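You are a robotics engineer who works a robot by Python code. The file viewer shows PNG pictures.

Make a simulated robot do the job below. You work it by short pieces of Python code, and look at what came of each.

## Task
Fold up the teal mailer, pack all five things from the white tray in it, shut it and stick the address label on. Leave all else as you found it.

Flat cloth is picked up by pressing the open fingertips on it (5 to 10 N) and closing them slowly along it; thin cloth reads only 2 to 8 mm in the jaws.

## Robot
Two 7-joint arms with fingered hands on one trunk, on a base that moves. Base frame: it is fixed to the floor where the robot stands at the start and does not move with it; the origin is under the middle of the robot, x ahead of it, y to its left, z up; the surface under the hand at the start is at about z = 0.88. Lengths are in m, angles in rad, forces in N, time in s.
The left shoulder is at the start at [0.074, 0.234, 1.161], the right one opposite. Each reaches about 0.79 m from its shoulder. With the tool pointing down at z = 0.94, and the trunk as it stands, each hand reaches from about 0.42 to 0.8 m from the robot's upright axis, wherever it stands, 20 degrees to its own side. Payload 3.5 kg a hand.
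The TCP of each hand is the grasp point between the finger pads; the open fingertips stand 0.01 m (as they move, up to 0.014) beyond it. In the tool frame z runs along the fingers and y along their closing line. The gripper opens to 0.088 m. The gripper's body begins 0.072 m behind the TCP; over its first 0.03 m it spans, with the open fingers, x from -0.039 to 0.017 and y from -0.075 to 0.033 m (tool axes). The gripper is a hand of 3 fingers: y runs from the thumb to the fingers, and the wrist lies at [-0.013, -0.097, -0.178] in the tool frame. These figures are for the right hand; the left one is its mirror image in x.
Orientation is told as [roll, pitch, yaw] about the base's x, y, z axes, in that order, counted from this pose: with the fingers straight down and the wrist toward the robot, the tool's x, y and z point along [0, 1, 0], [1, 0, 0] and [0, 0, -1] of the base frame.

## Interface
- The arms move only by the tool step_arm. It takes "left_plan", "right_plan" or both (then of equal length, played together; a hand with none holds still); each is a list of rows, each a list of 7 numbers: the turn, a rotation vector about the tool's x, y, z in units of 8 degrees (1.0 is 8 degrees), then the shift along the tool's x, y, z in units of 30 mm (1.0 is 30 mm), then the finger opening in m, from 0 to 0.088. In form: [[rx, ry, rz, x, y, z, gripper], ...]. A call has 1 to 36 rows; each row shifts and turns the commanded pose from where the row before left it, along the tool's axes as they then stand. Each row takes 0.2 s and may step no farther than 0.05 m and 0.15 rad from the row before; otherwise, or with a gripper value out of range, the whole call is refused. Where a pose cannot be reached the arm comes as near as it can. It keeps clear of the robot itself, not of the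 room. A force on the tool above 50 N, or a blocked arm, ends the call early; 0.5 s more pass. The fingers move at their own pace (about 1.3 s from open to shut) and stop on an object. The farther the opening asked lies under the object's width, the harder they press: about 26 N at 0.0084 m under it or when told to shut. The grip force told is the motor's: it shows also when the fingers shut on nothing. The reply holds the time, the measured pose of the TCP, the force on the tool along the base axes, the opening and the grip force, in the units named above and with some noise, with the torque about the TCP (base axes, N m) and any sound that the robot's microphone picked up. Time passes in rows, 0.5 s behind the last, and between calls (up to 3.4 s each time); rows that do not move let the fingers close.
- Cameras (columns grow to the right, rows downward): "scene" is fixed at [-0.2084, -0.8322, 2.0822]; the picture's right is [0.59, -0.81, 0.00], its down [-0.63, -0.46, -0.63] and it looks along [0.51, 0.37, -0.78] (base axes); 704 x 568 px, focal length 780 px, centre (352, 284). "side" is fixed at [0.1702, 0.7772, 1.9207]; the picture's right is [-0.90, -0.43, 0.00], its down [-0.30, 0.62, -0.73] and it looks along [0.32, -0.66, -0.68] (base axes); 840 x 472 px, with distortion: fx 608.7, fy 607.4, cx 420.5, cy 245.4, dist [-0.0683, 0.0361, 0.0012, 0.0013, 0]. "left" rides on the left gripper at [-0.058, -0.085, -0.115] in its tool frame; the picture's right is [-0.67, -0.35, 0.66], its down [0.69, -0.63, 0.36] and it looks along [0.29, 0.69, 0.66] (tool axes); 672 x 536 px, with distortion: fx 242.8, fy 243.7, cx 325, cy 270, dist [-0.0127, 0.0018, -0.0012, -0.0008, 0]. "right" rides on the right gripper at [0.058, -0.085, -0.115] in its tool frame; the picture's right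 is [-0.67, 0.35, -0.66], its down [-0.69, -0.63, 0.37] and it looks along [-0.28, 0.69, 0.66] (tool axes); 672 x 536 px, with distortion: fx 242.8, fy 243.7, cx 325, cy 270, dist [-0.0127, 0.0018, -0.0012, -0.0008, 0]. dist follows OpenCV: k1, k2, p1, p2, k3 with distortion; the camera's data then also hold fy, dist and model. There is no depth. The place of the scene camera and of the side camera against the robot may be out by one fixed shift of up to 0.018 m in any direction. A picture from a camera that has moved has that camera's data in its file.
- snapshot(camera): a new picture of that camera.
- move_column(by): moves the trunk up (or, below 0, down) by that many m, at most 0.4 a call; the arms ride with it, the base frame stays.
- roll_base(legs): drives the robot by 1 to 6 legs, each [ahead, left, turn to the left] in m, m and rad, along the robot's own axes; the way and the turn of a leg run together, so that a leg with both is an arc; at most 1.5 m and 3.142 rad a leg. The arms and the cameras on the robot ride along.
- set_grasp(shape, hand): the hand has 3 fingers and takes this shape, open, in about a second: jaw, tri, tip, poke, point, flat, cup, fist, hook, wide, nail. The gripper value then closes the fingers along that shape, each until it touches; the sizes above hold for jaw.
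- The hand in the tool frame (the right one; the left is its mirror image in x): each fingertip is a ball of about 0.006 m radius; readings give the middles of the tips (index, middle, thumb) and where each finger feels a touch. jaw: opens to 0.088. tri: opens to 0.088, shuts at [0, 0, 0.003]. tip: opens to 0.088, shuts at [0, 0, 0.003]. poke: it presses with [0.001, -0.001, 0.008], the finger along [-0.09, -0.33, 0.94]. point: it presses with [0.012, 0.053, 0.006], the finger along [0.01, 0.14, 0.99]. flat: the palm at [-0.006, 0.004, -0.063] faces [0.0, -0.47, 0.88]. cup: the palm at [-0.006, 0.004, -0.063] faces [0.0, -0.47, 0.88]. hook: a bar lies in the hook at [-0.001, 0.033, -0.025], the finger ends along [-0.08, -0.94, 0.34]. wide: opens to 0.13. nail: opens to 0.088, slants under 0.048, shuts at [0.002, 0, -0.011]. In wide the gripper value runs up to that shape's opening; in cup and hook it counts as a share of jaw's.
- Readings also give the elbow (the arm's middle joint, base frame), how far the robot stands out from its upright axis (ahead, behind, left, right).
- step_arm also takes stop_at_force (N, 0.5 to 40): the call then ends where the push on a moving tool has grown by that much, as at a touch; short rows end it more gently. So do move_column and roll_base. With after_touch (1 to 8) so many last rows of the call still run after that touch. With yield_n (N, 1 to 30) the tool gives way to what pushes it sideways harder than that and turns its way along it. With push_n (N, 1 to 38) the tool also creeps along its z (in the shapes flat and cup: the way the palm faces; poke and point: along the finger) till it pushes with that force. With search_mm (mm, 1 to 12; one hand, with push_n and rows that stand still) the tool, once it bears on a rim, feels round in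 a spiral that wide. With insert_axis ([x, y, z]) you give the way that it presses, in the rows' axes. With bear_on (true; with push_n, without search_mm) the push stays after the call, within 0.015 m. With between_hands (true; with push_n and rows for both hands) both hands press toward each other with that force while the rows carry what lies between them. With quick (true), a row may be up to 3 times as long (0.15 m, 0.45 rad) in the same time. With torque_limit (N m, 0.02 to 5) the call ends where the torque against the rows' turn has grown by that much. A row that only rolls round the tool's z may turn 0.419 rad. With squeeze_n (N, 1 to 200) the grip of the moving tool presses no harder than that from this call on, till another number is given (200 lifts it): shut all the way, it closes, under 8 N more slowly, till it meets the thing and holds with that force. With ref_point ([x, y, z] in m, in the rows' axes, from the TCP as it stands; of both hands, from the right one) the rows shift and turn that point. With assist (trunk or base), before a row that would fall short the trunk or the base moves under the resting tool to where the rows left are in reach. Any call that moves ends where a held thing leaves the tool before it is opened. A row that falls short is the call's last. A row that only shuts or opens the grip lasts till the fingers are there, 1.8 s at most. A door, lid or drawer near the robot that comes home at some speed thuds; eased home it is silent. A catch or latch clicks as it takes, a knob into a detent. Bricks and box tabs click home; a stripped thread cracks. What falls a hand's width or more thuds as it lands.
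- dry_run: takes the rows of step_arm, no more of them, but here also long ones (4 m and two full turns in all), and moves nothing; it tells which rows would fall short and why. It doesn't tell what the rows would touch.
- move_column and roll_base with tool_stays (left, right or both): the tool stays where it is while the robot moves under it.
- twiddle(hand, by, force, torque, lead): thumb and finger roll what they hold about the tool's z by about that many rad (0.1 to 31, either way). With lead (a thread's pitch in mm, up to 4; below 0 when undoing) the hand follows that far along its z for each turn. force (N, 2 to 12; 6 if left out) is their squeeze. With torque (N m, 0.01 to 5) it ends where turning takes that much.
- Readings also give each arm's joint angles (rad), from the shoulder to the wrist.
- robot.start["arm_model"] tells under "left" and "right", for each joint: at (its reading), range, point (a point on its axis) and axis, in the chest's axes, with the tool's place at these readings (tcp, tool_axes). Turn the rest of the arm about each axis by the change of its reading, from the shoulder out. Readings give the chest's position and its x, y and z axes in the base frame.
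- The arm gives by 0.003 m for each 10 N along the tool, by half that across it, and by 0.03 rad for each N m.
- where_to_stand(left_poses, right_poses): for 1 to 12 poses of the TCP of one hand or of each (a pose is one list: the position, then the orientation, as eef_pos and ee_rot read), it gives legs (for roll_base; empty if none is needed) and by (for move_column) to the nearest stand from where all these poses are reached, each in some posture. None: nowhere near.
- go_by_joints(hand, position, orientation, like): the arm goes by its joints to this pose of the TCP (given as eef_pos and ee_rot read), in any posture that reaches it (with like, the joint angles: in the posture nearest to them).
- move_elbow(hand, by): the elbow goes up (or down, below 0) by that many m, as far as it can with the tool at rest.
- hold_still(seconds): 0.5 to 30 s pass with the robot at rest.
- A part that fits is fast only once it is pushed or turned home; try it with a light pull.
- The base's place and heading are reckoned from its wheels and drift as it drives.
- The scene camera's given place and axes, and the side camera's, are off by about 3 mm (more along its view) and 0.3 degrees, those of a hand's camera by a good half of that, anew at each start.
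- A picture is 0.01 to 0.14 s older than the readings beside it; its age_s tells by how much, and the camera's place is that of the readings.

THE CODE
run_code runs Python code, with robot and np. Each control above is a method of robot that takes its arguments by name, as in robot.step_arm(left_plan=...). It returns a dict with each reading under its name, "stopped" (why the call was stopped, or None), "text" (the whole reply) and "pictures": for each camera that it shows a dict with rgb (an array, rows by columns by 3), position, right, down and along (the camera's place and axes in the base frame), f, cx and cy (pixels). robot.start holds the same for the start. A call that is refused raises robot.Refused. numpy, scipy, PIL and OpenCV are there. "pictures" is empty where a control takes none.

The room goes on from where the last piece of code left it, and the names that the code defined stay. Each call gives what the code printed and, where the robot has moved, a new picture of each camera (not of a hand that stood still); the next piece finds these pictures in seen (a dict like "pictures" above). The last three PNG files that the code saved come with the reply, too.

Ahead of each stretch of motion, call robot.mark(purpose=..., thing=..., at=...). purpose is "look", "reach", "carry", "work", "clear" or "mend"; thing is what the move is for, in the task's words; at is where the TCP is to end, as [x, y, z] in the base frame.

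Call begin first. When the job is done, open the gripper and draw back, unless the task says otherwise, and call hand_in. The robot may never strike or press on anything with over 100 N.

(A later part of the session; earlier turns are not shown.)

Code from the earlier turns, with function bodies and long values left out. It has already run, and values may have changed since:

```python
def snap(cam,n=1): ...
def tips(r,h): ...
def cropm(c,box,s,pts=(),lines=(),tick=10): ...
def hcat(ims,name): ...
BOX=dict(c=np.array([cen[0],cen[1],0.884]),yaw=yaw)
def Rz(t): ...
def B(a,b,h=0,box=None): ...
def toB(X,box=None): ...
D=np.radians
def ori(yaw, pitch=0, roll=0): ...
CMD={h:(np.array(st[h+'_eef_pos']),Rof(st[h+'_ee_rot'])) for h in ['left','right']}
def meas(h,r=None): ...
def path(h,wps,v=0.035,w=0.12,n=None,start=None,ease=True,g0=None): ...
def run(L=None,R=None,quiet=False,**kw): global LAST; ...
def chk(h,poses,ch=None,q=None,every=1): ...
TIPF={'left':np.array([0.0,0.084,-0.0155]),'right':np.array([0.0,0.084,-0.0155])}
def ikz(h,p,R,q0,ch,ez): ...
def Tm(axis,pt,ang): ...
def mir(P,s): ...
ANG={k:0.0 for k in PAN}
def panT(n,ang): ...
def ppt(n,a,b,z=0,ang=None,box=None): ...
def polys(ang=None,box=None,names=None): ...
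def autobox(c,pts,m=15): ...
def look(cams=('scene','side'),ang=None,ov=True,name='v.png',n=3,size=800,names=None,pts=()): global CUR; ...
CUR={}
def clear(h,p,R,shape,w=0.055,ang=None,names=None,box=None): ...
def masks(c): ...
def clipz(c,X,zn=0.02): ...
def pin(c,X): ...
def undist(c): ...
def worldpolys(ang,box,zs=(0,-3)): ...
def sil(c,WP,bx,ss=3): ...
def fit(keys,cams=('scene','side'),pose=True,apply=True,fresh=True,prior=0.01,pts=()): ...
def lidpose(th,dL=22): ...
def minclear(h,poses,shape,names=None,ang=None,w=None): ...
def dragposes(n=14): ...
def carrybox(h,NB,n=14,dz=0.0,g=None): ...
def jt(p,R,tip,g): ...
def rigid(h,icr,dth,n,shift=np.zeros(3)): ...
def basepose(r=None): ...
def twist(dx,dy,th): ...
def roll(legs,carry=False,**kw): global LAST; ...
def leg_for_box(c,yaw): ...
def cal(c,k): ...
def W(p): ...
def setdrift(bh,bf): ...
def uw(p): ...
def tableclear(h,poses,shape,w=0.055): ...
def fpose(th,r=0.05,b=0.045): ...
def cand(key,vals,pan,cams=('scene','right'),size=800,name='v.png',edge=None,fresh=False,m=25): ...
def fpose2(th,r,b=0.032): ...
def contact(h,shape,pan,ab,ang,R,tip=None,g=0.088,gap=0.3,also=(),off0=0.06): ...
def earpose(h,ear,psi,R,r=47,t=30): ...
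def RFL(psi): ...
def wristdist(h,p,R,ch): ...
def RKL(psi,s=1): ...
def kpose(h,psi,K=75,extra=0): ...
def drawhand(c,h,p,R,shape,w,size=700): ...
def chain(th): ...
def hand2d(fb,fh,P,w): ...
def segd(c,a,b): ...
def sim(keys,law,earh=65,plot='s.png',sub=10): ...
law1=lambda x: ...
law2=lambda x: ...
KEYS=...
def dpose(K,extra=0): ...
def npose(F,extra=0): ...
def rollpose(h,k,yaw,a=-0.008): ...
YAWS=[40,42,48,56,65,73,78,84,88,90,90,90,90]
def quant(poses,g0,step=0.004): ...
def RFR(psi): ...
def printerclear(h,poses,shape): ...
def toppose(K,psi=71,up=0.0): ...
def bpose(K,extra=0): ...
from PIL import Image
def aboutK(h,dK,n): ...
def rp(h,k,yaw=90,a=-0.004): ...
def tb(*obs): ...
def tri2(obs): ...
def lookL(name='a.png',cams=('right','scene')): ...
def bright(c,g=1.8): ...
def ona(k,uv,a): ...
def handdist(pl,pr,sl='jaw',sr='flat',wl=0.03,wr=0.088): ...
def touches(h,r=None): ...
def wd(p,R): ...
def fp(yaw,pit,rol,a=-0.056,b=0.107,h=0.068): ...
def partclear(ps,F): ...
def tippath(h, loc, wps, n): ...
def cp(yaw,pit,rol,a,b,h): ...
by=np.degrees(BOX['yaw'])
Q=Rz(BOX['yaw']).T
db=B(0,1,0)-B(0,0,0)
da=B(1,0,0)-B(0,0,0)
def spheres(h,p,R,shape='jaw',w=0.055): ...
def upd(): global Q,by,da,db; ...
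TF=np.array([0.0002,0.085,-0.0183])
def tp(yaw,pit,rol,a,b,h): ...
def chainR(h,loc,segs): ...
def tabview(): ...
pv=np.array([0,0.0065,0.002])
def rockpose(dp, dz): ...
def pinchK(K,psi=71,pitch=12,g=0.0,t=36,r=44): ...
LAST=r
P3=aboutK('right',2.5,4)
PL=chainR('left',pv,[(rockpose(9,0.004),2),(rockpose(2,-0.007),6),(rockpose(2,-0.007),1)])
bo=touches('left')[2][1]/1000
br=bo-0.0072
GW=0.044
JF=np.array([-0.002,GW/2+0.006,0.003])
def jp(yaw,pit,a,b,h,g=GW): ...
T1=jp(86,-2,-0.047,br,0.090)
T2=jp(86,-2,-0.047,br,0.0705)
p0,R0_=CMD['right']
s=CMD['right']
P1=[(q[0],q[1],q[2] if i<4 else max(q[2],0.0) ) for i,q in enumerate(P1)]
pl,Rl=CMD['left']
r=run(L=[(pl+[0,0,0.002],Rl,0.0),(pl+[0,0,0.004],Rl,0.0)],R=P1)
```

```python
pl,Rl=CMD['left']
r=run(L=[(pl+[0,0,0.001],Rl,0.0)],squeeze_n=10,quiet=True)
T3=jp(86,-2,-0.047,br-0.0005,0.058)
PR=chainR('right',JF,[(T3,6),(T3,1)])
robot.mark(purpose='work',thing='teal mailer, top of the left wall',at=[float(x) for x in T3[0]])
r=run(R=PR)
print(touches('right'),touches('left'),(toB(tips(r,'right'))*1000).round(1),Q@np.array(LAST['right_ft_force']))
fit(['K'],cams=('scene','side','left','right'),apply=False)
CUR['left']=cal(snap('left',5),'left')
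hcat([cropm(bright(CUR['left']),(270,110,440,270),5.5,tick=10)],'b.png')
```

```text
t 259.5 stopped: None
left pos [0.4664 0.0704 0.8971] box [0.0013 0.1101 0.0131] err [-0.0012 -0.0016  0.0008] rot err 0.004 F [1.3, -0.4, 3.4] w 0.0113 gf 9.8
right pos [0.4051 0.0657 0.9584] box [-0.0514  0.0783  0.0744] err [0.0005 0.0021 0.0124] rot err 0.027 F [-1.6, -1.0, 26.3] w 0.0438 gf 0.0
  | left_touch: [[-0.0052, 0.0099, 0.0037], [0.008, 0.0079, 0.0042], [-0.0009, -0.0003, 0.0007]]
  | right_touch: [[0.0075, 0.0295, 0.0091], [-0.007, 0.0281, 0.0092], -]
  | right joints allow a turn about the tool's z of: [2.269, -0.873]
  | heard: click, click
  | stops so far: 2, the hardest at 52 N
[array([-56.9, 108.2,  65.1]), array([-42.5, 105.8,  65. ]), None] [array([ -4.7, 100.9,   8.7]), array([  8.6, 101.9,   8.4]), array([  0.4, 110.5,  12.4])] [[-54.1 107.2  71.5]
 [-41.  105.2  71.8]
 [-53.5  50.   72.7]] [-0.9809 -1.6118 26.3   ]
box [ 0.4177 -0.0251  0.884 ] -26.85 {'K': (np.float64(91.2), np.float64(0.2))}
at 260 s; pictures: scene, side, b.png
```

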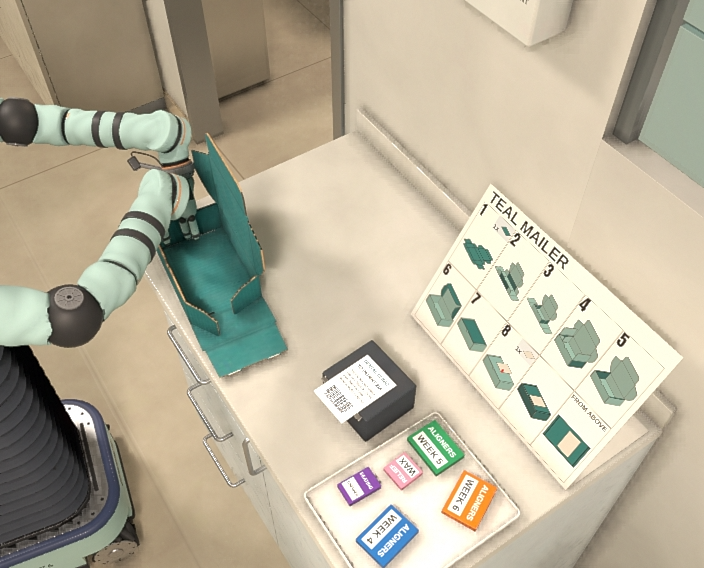

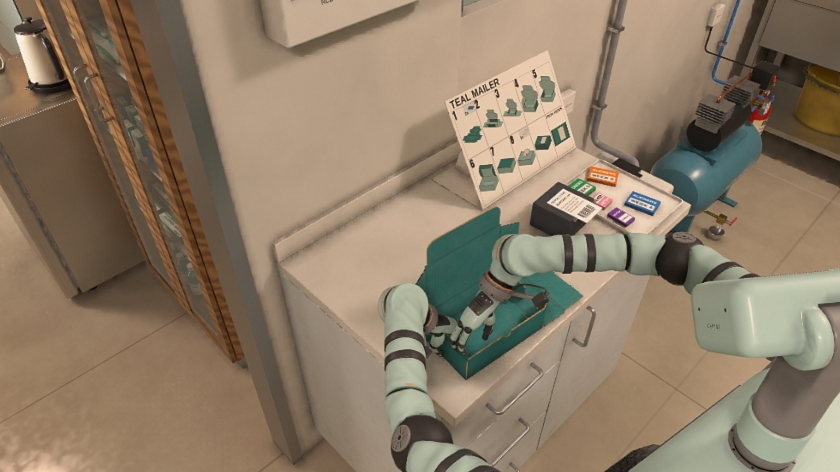

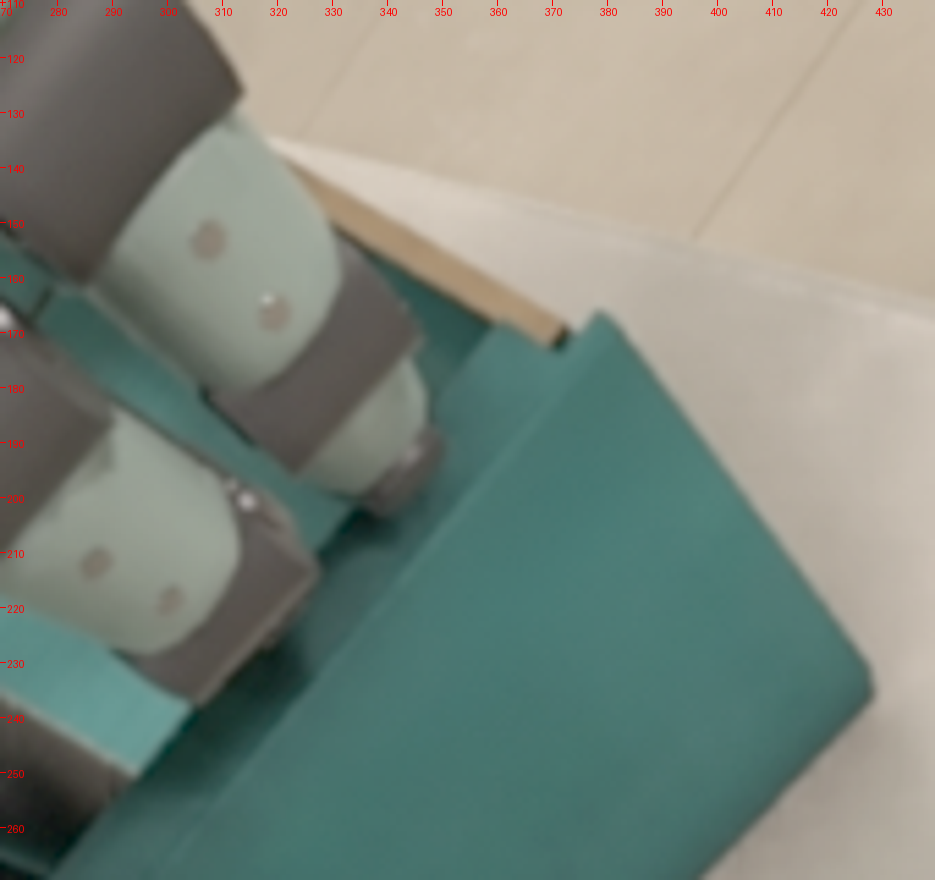

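```python
T4=jp(86,-2,-0.047,br-0.0045,0.0565); T5=jp(86,-2,-0.047,br-0.004,0.095)
PR=chainR('right',JF,[(T4,3),(T4,1)])
r=run(R=PR); print(touches('right'))
PR=path('right',[T5],v=0.015)
pl,Rl=CMD['left']
PL=[(pl,Rl,0.0)]*2+[(pl+[0,0,0.003]-db*0.002,Rl,0.022),(pl+[0,0,0.006]-db*0.004,Rl,0.024)]
robot.mark(purpose='clear',thing='teal mailer, left wall',at=[float(x) for x in T5[0]])
r=run(L=PL,R=PR); print(touches('left'),(toB(tips(r,'left'))*1000).round(1))
fit(['K'],cams=('scene','side','left','right')); upd()
cand('F',[85,90],['F'],cams=('left','side'),size=700)
tabview()
```

```text
t 260.7 stopped: None
left pos [0.4662 0.0703 0.8972] box [0.0011 0.1099 0.0132] err [-0.0014 -0.0017  0.0009] rot err 0.006 F [-0.1, -2.0, 3.4] w 0.0113 gf 9.9
right pos [0.4027 0.0626 0.9575] box [-0.0522  0.0745  0.0735] err [-0.0001  0.0026  0.013 ] rot err 0.037 F [-1.4, 0.1, 31.0] w 0.0454 gf 0.0
  | left_touch: [[-0.0051, 0.0102, 0.0039], [0.0088, 0.0091, 0.0045], [-0.0011, -0.0003, -0.0005]]
  | right_touch: [[0.0084, 0.0316, 0.0101], [-0.006, 0.0293, 0.0094], -]
  | right joints allow a turn about the tool's z of: [2.269, -0.873]
  | stops so far: 2, the hardest at 52 N
[array([-58.4, 106.6,  63.5]), array([-44.2, 103.3,  64.2]), None]
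t 262.9 stopped: None
left pos [0.4665 0.0688 0.9038] box [0.0021 0.1087 0.0198] err [0.0007 0.0004 0.0015] rot err 0.003 F [0.3, 0.0, 0.6] w 0.0221 gf 0.1
right pos [0.4042 0.0614 0.9834] box [-0.0503  0.0741  0.0994] err [0.0012 0.0009 0.0004] rot err 0.004 F [0.0, 0.4, 0.2] w 0.0433 gf 0.0
  | left joints allow a turn about the tool's z of: [0.349, -1.222]
  | right joints allow a turn about the tool's z of: [2.443, -1.047]
  | stops so far: 2, the hardest at 52 N
[] [[ -4.6  91.6  14.9]
 [  9.7  90.   14.6]
 [  2.6 127.   18.1]]
box [ 0.4183 -0.028   0.884 ] -27.51 {'K': (np.float64(91.5), np.float64(0.2))}
at 263 s; pictures: scene, right, left, side, v.png, a.png
```

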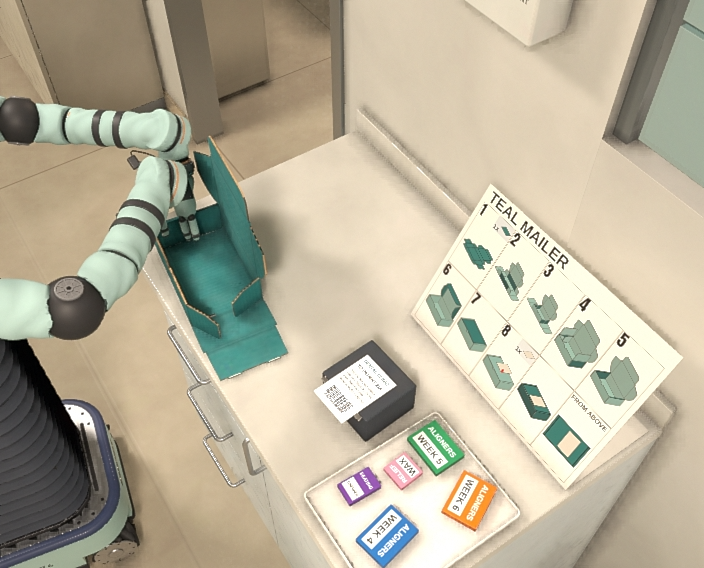

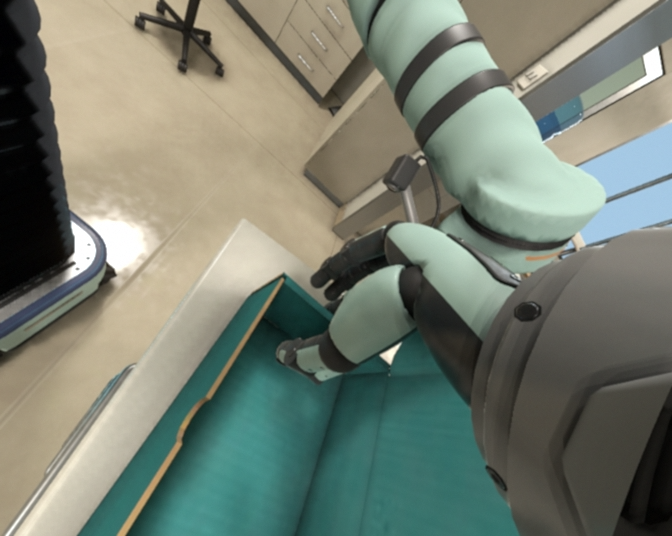

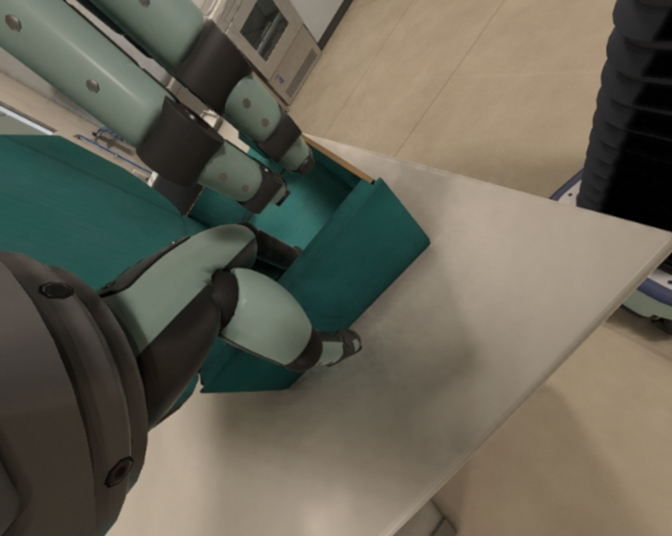

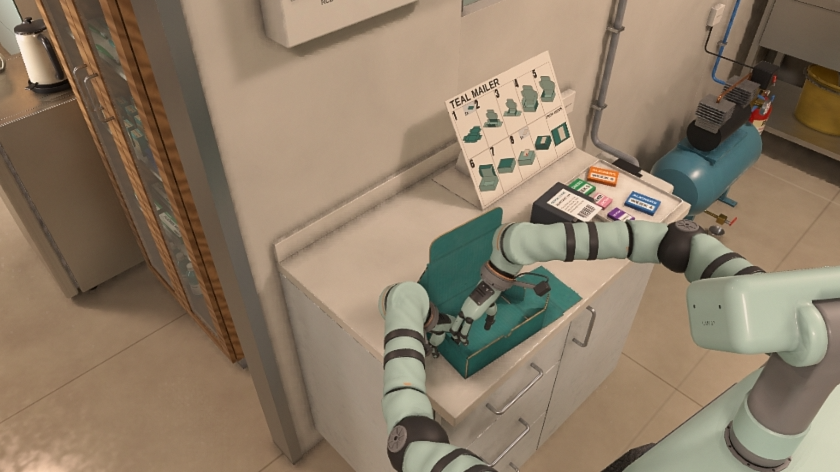

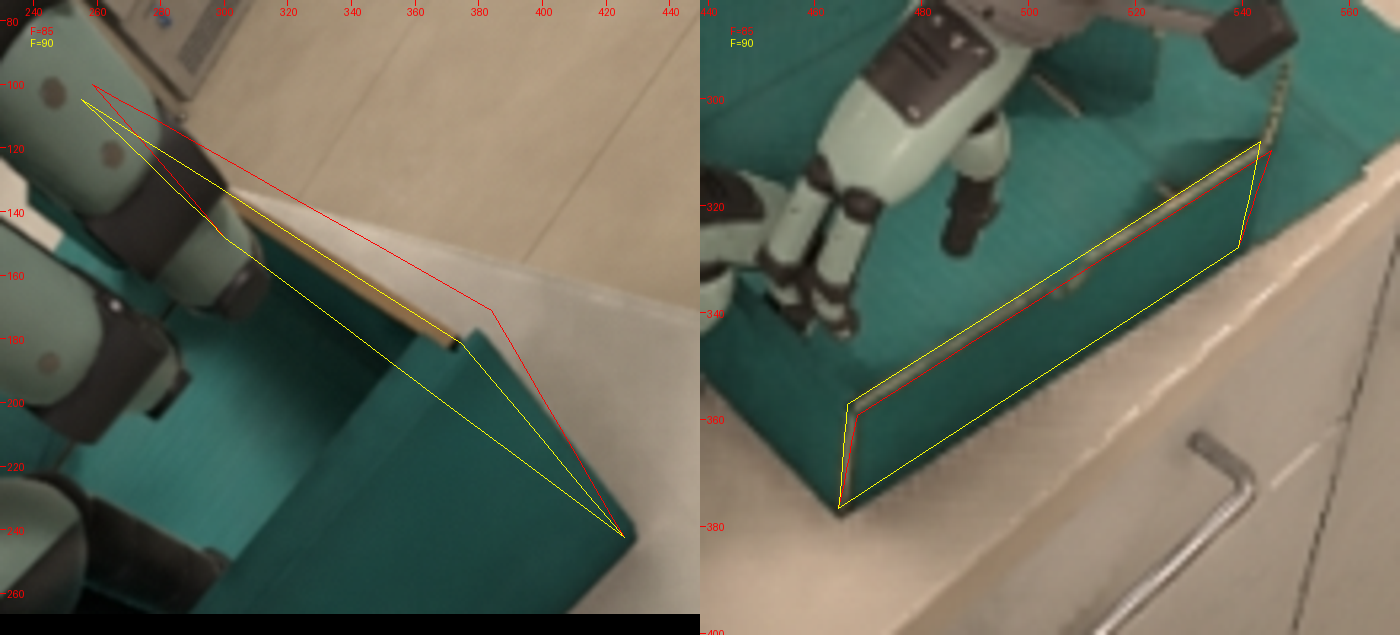

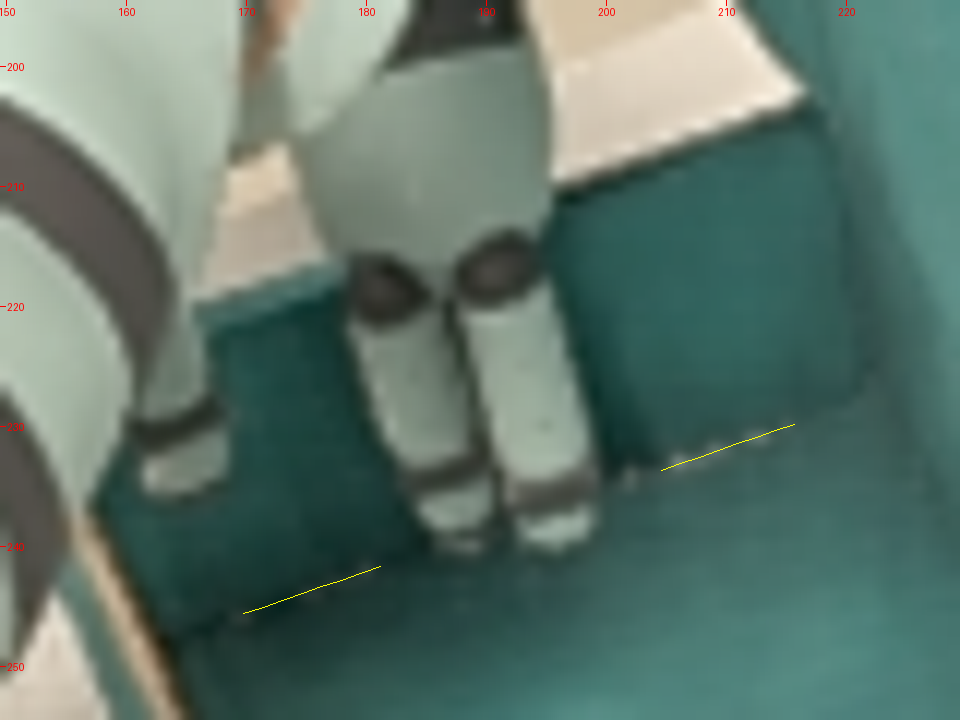

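```python
ANG.update(F=89.5,oL=90,sL=90,iL=90,eFL=90,eKL=90)
cand('eFR',[25,35,45],['eFR'],cams=('scene','side'),size=600,fresh=True)
print(toB(meas('left')[0]),[uw(B(*x)).round(3) for x in [(0,0,0),(-0.0655,-0.243,0),(-0.068,-0.2,0),(-0.071,-0.108,0),(-0.071,0.108,0)]])
piv=B(0,0.105,0); dth=D(-15); NB=dict(c=piv+Rz(dth)@(BOX['c']-piv),yaw=BOX['yaw']+dth)
print([uw(B(*x,box=NB)).round(3) for x in [(0,0,0),(-0.0655,-0.243,0),(-0.068,-0.2,0),(-0.071,-0.108,0),(-0.071,0.108,0)]])
print(KEYS,YAWS)
OLD=dict(BOX); BOX.update(NB); upd()
AS=[-0.048,-0.048,-0.040,-0.025,-0.015,-0.010,-0.008,-0.008,-0.006,-0.004,-0.004,-0.004,-0.004]
K2=[(212,-34,42,52),(210,-2,42,52)]+KEYS[2:]
RPs=[rollpose('right',k,y,a=a_) for k,y,a_ in zip(K2,YAWS,AS)]
for q in RPs[:5]: print(tableclear('right',[q],'jaw'),clear('right',q[0],q[1],'jaw',q[2],names=['iR']),uw(q[0]).round(3))
print(printerclear('right',RPs,'jaw'))
chk('right',RPs,q=np.array([0.6,0.5,-0.6,1.6,1.0,-1.0,0.0]))
BOX.update(OLD); upd()
```

```text
[-0.002   0.1081  0.0198] [array([0.191, 0.105]), array([0.423, 0.008]), array([0.38 , 0.011]), array([0.288, 0.02 ]), array([0.074, 0.049])]
[array([0.183, 0.079]), array([ 0.382, -0.076]), array([ 0.342, -0.061]), array([ 0.256, -0.029]), array([0.056, 0.055])]
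[(200, -44, 42, 52), (200, -2, 42, 52), (190, 36, 42, 52), (168, 68, 44, 52), (140, 88, 47, 52), (110, 100, 50, 52), (86, 100, 48, 52), (70, 85, 40, 47), (65, 64, 28, 45), (68, 45, 16, 38), (78, 32, 6, 26), (88, 28, 0, 16), (93.5, 28, 0, 11)] [40, 42, 48, 56, 65, 73, 78, 84, 88, 90, 90, 90, 90]
(np.float64(0.0394), 'sphere', 20, 'row', 0) {'iR': (-6.3, 16)} [ 0.366 -0.073]
(np.float64(0.0384), 'sphere', 20, 'row', 0) {'iR': (-7.0, 12)} [ 0.365 -0.072]
(np.float64(0.0424), 'sphere', 20, 'row', 0) {'iR': (0.3, 28)} [ 0.353 -0.056]
(np.float64(0.0495), 'sphere', 28, 'row', 0) {'iR': (17.3, 28)} [ 0.341 -0.031]
(np.float64(0.0436), 'sphere', 28, 'row', 0) {'iR': (34.9, 28)} [ 0.322 -0.008]
(0.14, 'sphere', 1, 'row', 8)
0 err 0.000 0.00 [-0.03  0.97 -0.59  1.7   0.66  0.32 -0.03] elbow [-0.243 -0.102  1.046]
1 err 0.000 0.00 [-0.04  1.05 -0.56  1.8   0.7   0.27  0.01] elbow [-0.25  -0.115  1.066]
2 err 0.000 0.00 [ 0.09  1.18 -0.65  1.85  0.7   0.27  0.12] elbow [-0.232 -0.145  1.1  ]
3 err 0.000 0.00 [ 0.35  1.28 -0.88  1.81  0.56  0.41  0.31] elbow [-0.195 -0.174  1.136]
4 err 0.000 0.00 [ 0.58  1.26 -1.07  1.7   0.35  0.59  0.47] elbow [-0.155 -0.186  1.149]
5 err 0.000 0.00 [ 0.72  1.19 -1.17  1.57  0.19  0.76  0.56] elbow [-0.118 -0.189  1.147]
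6 err 0.000 0.00 [ 0.84  1.14 -1.26  1.51  0.1   0.8   0.64] elbow [-0.09  -0.19   1.153]
7 err 0.000 0.00 [ 1.01  1.11 -1.43  1.45 -0.03  0.8   0.8 ] elbow [-0.056 -0.191  1.173]
8 err 0.000 0.00 [ 1.21  1.07 -1.63  1.42 -0.17  0.76  0.99] elbow [-0.024 -0.189  1.203]
9 err 0.000 0.00 [ 1.39  1.02 -1.83  1.41 -0.28  0.69  1.19] elbow [ 0.007 -0.181  1.234]
10 err 0.000 0.00 [ 1.54  0.96 -2.02  1.43 -0.34  0.61  1.37] elbow [ 0.033 -0.169  1.263]
11 err 0.000 0.00 [ 1.63  0.91 -2.13  1.43 -0.38  0.59  1.47] elbow [ 0.049 -0.159  1.28 ]
12 err 0.000 0.00 [ 1.63  0.92 -2.13  1.43 -0.38  0.59  1.47] elbow [ 0.047 -0.16   1.28 ]
at 263 s; pictures: v.png
```

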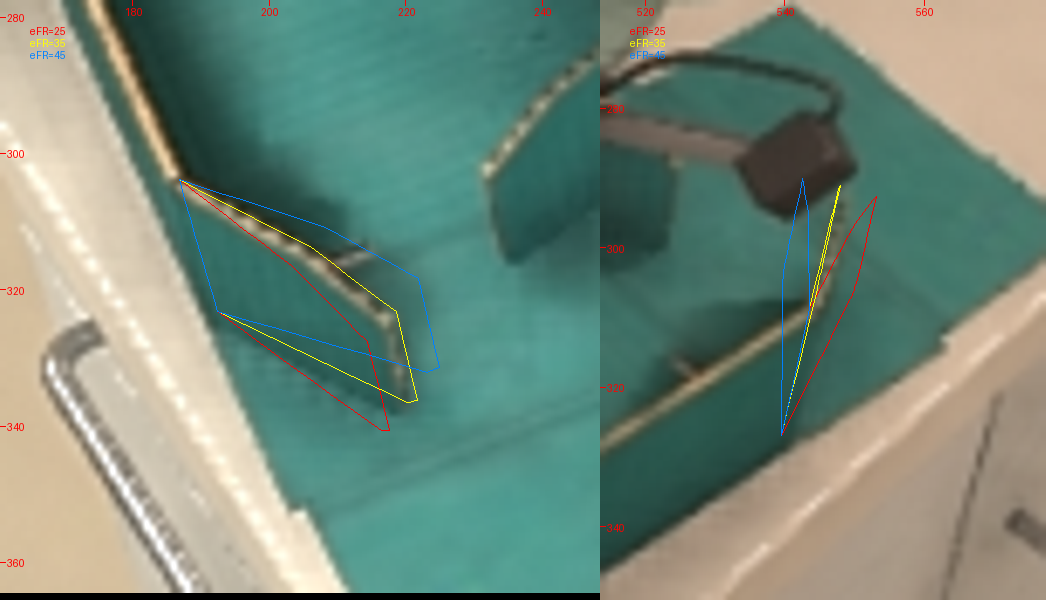

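```python
ANG.update(eFR=33,eKR=72)
piv=B(0,0.105,0); dth=D(-13); NB=dict(c=piv+Rz(dth)@(BOX['c']-piv),yaw=BOX['yaw']+dth)
OLD=dict(BOX); BOX.update(NB); upd()
TH=lambda g:np.array([0,-g/2-0.006,0.002]); MT=np.array([-0.009,GW/2+0.006,0.003])
def earR(psi,off=0.0,h=0.040,r=0.045):
    yaw=np.interp(psi,[33,90,148],[72,82,92]); R=ori(by+yaw,10); s,c_=np.sin(D(psi)),np.cos(D(psi))
    P=np.array([-0.071,-0.105])+r*np.array([s,-c_])-(0.0085+off)*np.array([c_,s]); return (B(P[0],P[1],h)-R@TH(GW),R,GW)
def kR(a,h=0.05):
    R=ori(by+84,6,-24); return (B(a,-0.030,h)-R@MT,R,GW)
def seqs():
    global LF,S4a,S4b,S4c,RPs
    LF=(B(-0.008,0.040,0.009),ori(by-82,16),0.0)
    RPs=[rollpose('right',k,y,a=a_) for k,y,a_ in zip([(210,-46,42,52),(210,-2,42,52)]+KEYS[2:],YAWS,AS)]
seqs()
for nm,q,a in [('k0',kR(0.045),{}),('k1',kR(0.0645),{'K':88})]+[('e%d'%p_,earR(p_),{'eFR':p_}) for p_ in (33,60,90,120,148)]+[('epre',earR(33,0.012),{})]:
    an=dict(ANG); an.update(a); print(nm,{k:v for k,v in clear('right',q[0],q[1],'jaw',GW,an).items() if v[0]<15},handdist(LF,q,sr='jaw',wl=0.0,wr=GW))
print('left',{k:v for k,v in clear('left',LF[0],LF[1],'jaw',0.0).items() if v[0]<25})
for q in RPs[:4]: print(tableclear('right',[q],'jaw'),clear('right',q[0],q[1],'jaw',q[2],names=['iR']))
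print([handdist(LF,q,sr='jaw',wl=0.0,wr=q[2])[0] for q in RPs[5:10]])
a0=earR(148,0.0,0.095); a1=(B(-0.16,-0.20,0.06),ori(by+55,28),0.052); a2=(RPs[0][0]-da*0.05,RPs[0][1],0.052)
allp=path('right',[kR(0.03,0.10),kR(0.0645),earR(33,0.012,0.10),earR(33),earR(90),earR(148),a0,a1,a2]+RPs,v=0.03)
print(len(allp)); chk('right',allp,every=5); chk('left',[LF])
BOX.update(OLD); upd()
```

```text
k0 {} (np.float64(40.5), 16, 10)
k1 {'K': (0.8, 20), 'lid': (5.5, 19)} (np.float64(48.0), 16, 8)
e33 {'eFR': (-0.3, 28)} (np.float64(105.7), 8, 12)
e60 {'eFR': (-0.2, 28)} (np.float64(90.1), 8, 12)
e90 {'eFR': (-0.0, 28)} (np.float64(67.8), 8, 12)
e120 {'eFR': (0.2, 28)} (np.float64(44.3), 8, 20)
e148 {'eFR': (0.3, 28)} (np.float64(30.0), 8, 20)
epre {'F': (10.4, 10), 'eFR': (10.4, 11)} (np.float64(114.7), 8, 19)
left {'base': (-1.6, 28), 'eFL': (11.0, 21), 'eKL': (22.3, 22), 'oL': (10.0, 21), 'sL': (3.1, 21), 'iL': (3.1, 21), 'dL': (16.0, 1)}
(np.float64(0.0288), 'sphere', 20, 'row', 0) {'iR': (-2.1, 15)}
(np.float64(0.0286), 'sphere', 20, 'row', 0) {'iR': (-7.0, 12)}
(np.float64(0.0375), 'sphere', 20, 'row', 0) {'iR': (0.3, 28)}
(np.float64(0.0414), 'sphere', 28, 'row', 0) {'iR': (17.3, 28)}
[np.float64(128.0), np.float64(106.3), np.float64(86.4), np.float64(76.0), np.float64(76.6)]
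49
0 err 0.000 0.00 [ 1.29  0.67 -1.19  1.4   2.07 -1.17 -0.39] elbow [ 0.084 -0.129  1.185]
5 err 0.000 0.00 [ 1.03  0.98 -1.07  1.66  1.55 -0.74 -0.43] elbow [-0.02  -0.18   1.164]
10 err 0.000 0.00 [ 0.93  1.2  -1.03  1.84  1.81 -0.73 -0.32] elbow [-0.085 -0.197  1.187]
15 err 0.000 0.00 [ 0.91  0.99 -1.01  1.55  2.09 -0.89 -0.61] elbow [-0.042 -0.179  1.142]
20 err 0.000 0.00 [ 0.93  1.08 -0.99  1.79  2.03 -0.82 -0.48] elbow [-0.058 -0.189  1.164]
25 err 0.000 0.00 [ 0.13  1.58 -0.76  2.26  1.59  0.09 -0.53] elbow [-0.247 -0.17   1.215]
30 err 0.000 0.00 [ 0.1   1.15 -0.96  1.74  1.02  0.63 -0.44] elbow [-0.233 -0.137  1.087]
35 err 0.000 0.00 [ 0.46  1.33 -1.1   1.8   0.9   0.52 -0.04] elbow [-0.186 -0.181  1.154]
40 err 0.000 0.00 [ 1.07  1.12 -1.55  1.42  0.19  0.9   0.58] elbow [-0.053 -0.192  1.183]
45 err 0.000 0.00 [ 1.51  0.95 -2.02  1.34 -0.12  0.74  1.06] elbow [ 0.032 -0.17   1.253]
48 err 0.000 0.00 [ 1.68  0.86 -2.24  1.37 -0.19  0.65  1.28] elbow [ 0.063 -0.149  1.288]
0 err 0.000 0.00 [ 0.98  0.15 -0.48  0.79  1.85 -1.43 -0.9 ] elbow [0.342 0.368 1.068]
at 263 s; pictures: none, as the robot has not moved
```

```python
GP=(B(-0.002,0.105,0.030),ori(by-90,4),0.022)
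PL=path('left',[GP],n=3,ease=False,g0=0.024); PL=[(q[0],q[1],0.024) for q in PL]+[(GP[0],GP[1],0.0)]*3
BOX.update(NB); upd(); k0=kR(0.025,0.075); BOX.update(OLD); upd()
w0=(B(-0.045,0.0,0.108),ori(by+80,4,-12),GW)
PR=path('right',[w0],v=0.02)
robot.mark(purpose='reach',thing='teal mailer, left wall',at=[float(x) for x in GP[0]])
r=run(L=PL,R=PR,squeeze_n=200); print(touches('left'))
if r['left_gripper_force']>15:
    PL=carrybox('left',NB,n=8,dz=0.0005); PR=path('right',[k0],n=8)
    for i,q in enumerate(PR):
        t=(i+1)/8; bx=dict(c=OLD['c']*(1-t)+NB['c']*t,yaw=OLD['yaw']*(1-t)+NB['yaw']*t)
        print(min(v[0] for v in clear('right',q[0],q[1],'jaw',GW,box=bx).values()),end=' ')
    robot.mark(purpose='carry',thing='teal mailer',at=[float(x) for x in PL[-1][0]])
    r=run(L=PL,R=PR); BOX.update(NB)
    fit(['K'],cams=('scene','side','left','right')); upd(); print(uw(BOX['c']),uw(B(-0.068,-0.21,0)))
    look(('scene','side'))
```

```text
t 264.5 stopped: None
left pos [0.4653 0.0663 0.9127] box [-0.0019  0.1054  0.0287] err [ 0.0003  0.0003 -0.0013] rot err 0.003 F [1.0, 0.3, 0.1] w 0.0044 gf 26.2
right pos [ 0.3782 -0.0085  0.9907] box [-0.0446 -0.0012  0.1067] err [-0.0002 -0.0013 -0.0013] rot err 0.003 F [0.4, -0.5, -1.1] w 0.0433 gf 0.0
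  | left_touch: [[-0.0054, 0.004, 0.003], [0.0092, 0.0047, 0.0033], [0.0001, -0.0061, 0.003]]
  | left joints allow a turn about the tool's z of: [0.349, -2.443]
  | right joints allow a turn about the tool's z of: [2.269, -3.84]
  | stops so far: 2, the hardest at 52 N
[array([ -7.3, 101.2,  26. ]), array([  7.3, 100.5,  25.7]), array([ -1.8, 111.2,  25.3])]
38.8 39.7 42.0 46.5 51.5 45.7 35.3 29.7 t 267.2 stopped: None
left pos [0.4656 0.0664 0.9127] box [-0.0017  0.1056  0.0287] err [ 0.0003 -0.     -0.0018] rot err 0.004 F [-0.1, -0.1, 0.5] w 0.0021 gf 26.2
right pos [ 0.373  -0.0665  0.9563] box [-0.0224 -0.055   0.0723] err [0.001  0.0007 0.0009] rot err 0.006 F [-0.1, 0.1, -0.3] w 0.0433 gf 0.2
  | left_touch: [[-0.0046, 0.0051, 0.0034], [0.0077, 0.004, 0.0032], [-0.0007, -0.0058, 0.0026]]
  | left joints allow a turn about the tool's z of: [0.175, -3.142]
  | right joints allow a turn about the tool's z of: [2.443, -4.014]
  | stops so far: 2, the hardest at 52 N
box [ 0.4019 -0.0146  0.884 ] -39.04 {'K': (np.float64(91.2), np.float64(0.1))}
[0.1836 0.0851] [ 0.3594 -0.0483]
at 267 s; pictures: scene, right, left, side, v.png
```

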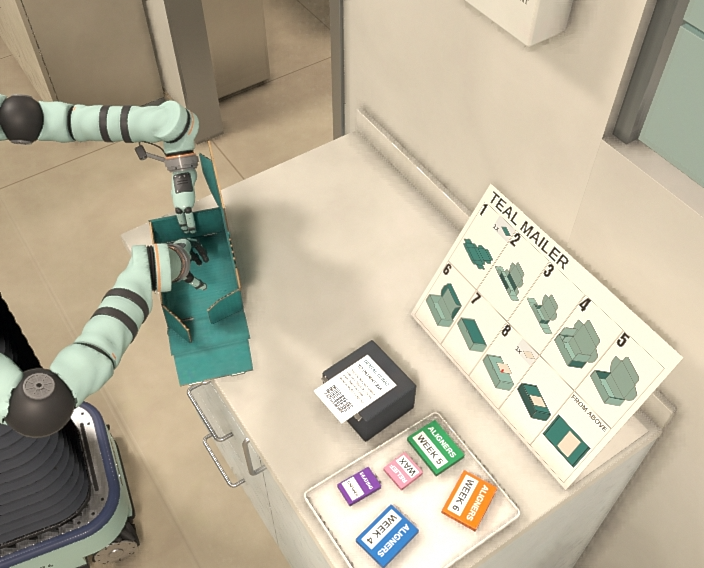

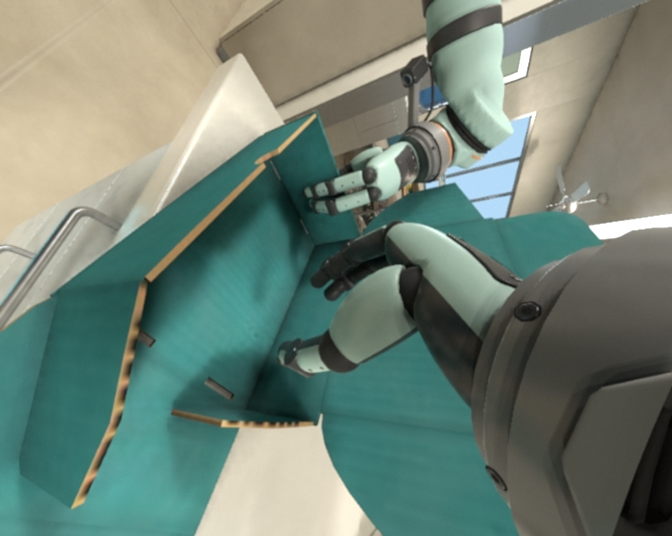

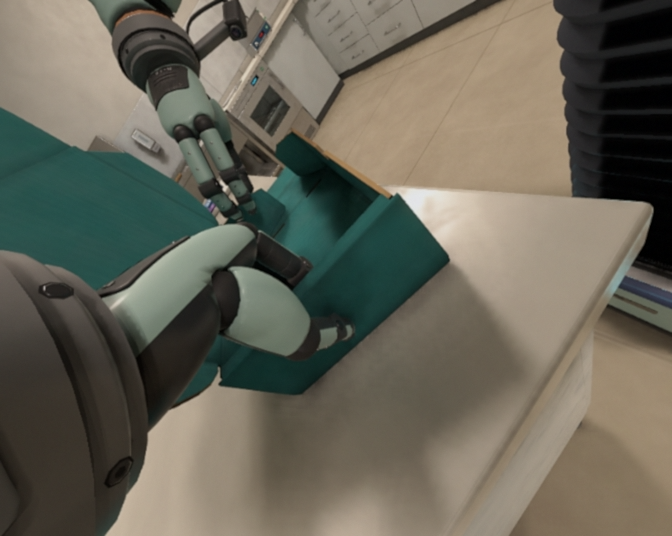

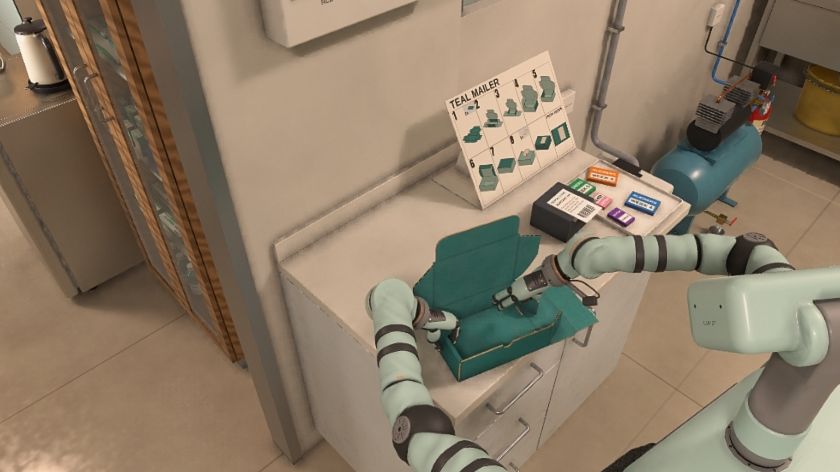

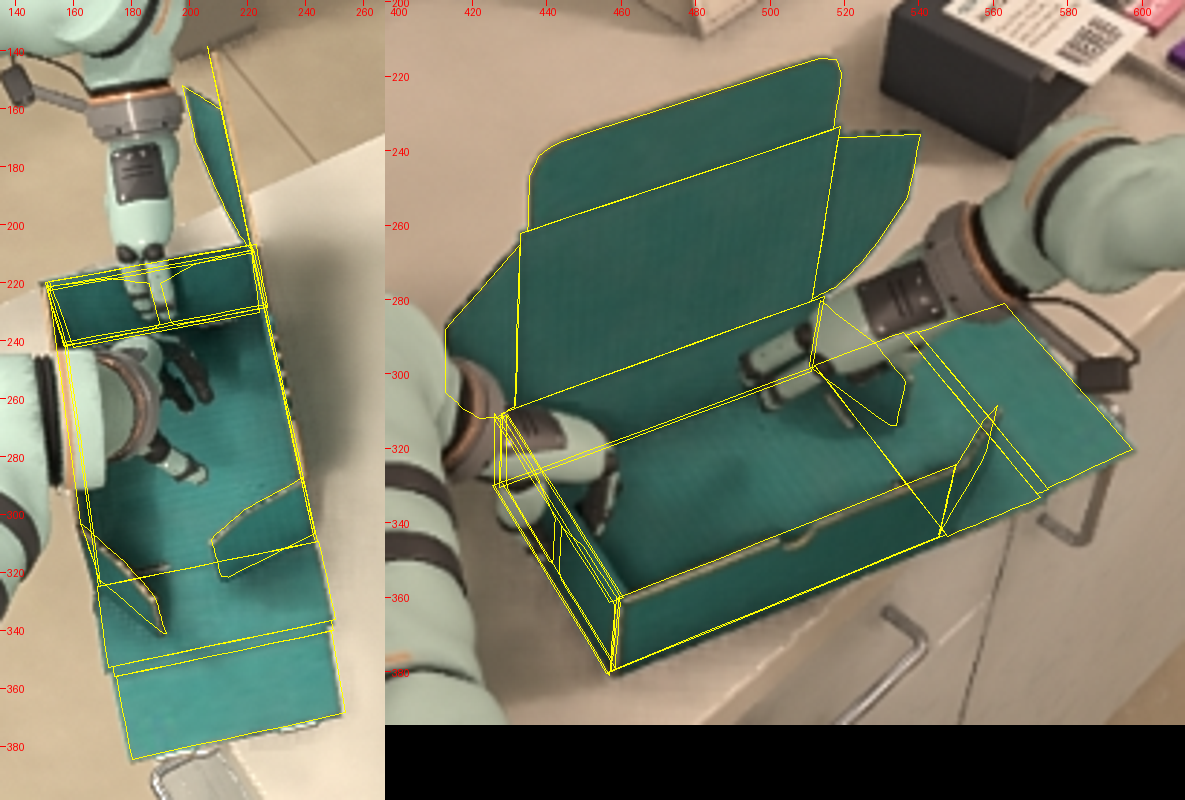

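```python
import inspect
print('JF',JF,'MT',MT,'TH',TH(0.044),'TIPF',TIPF,'TF',TF)
s=snap('scene',3); t=snap('side',3)
Image.fromarray(s['rgb']).resize((1408,1136),Image.LANCZOS).save('a.png')
Image.fromarray(t['rgb']).resize((1680,944),Image.LANCZOS).save('b.png')
hcat([Image.fromarray(snap('left')['rgb']),Image.fromarray(snap('right')['rgb'])],'c.png')
```

```text
JF [-0.002  0.028  0.003] MT [-0.009  0.028  0.003] TH [ 0.    -0.028  0.002] TIPF {'left': array([ 0.    ,  0.084 , -0.0155]), 'right': array([ 0.    ,  0.084 , -0.0155])} TF [ 0.0002  0.085  -0.0183]
at 267 s; pictures: a.png, b.png, c.png
```

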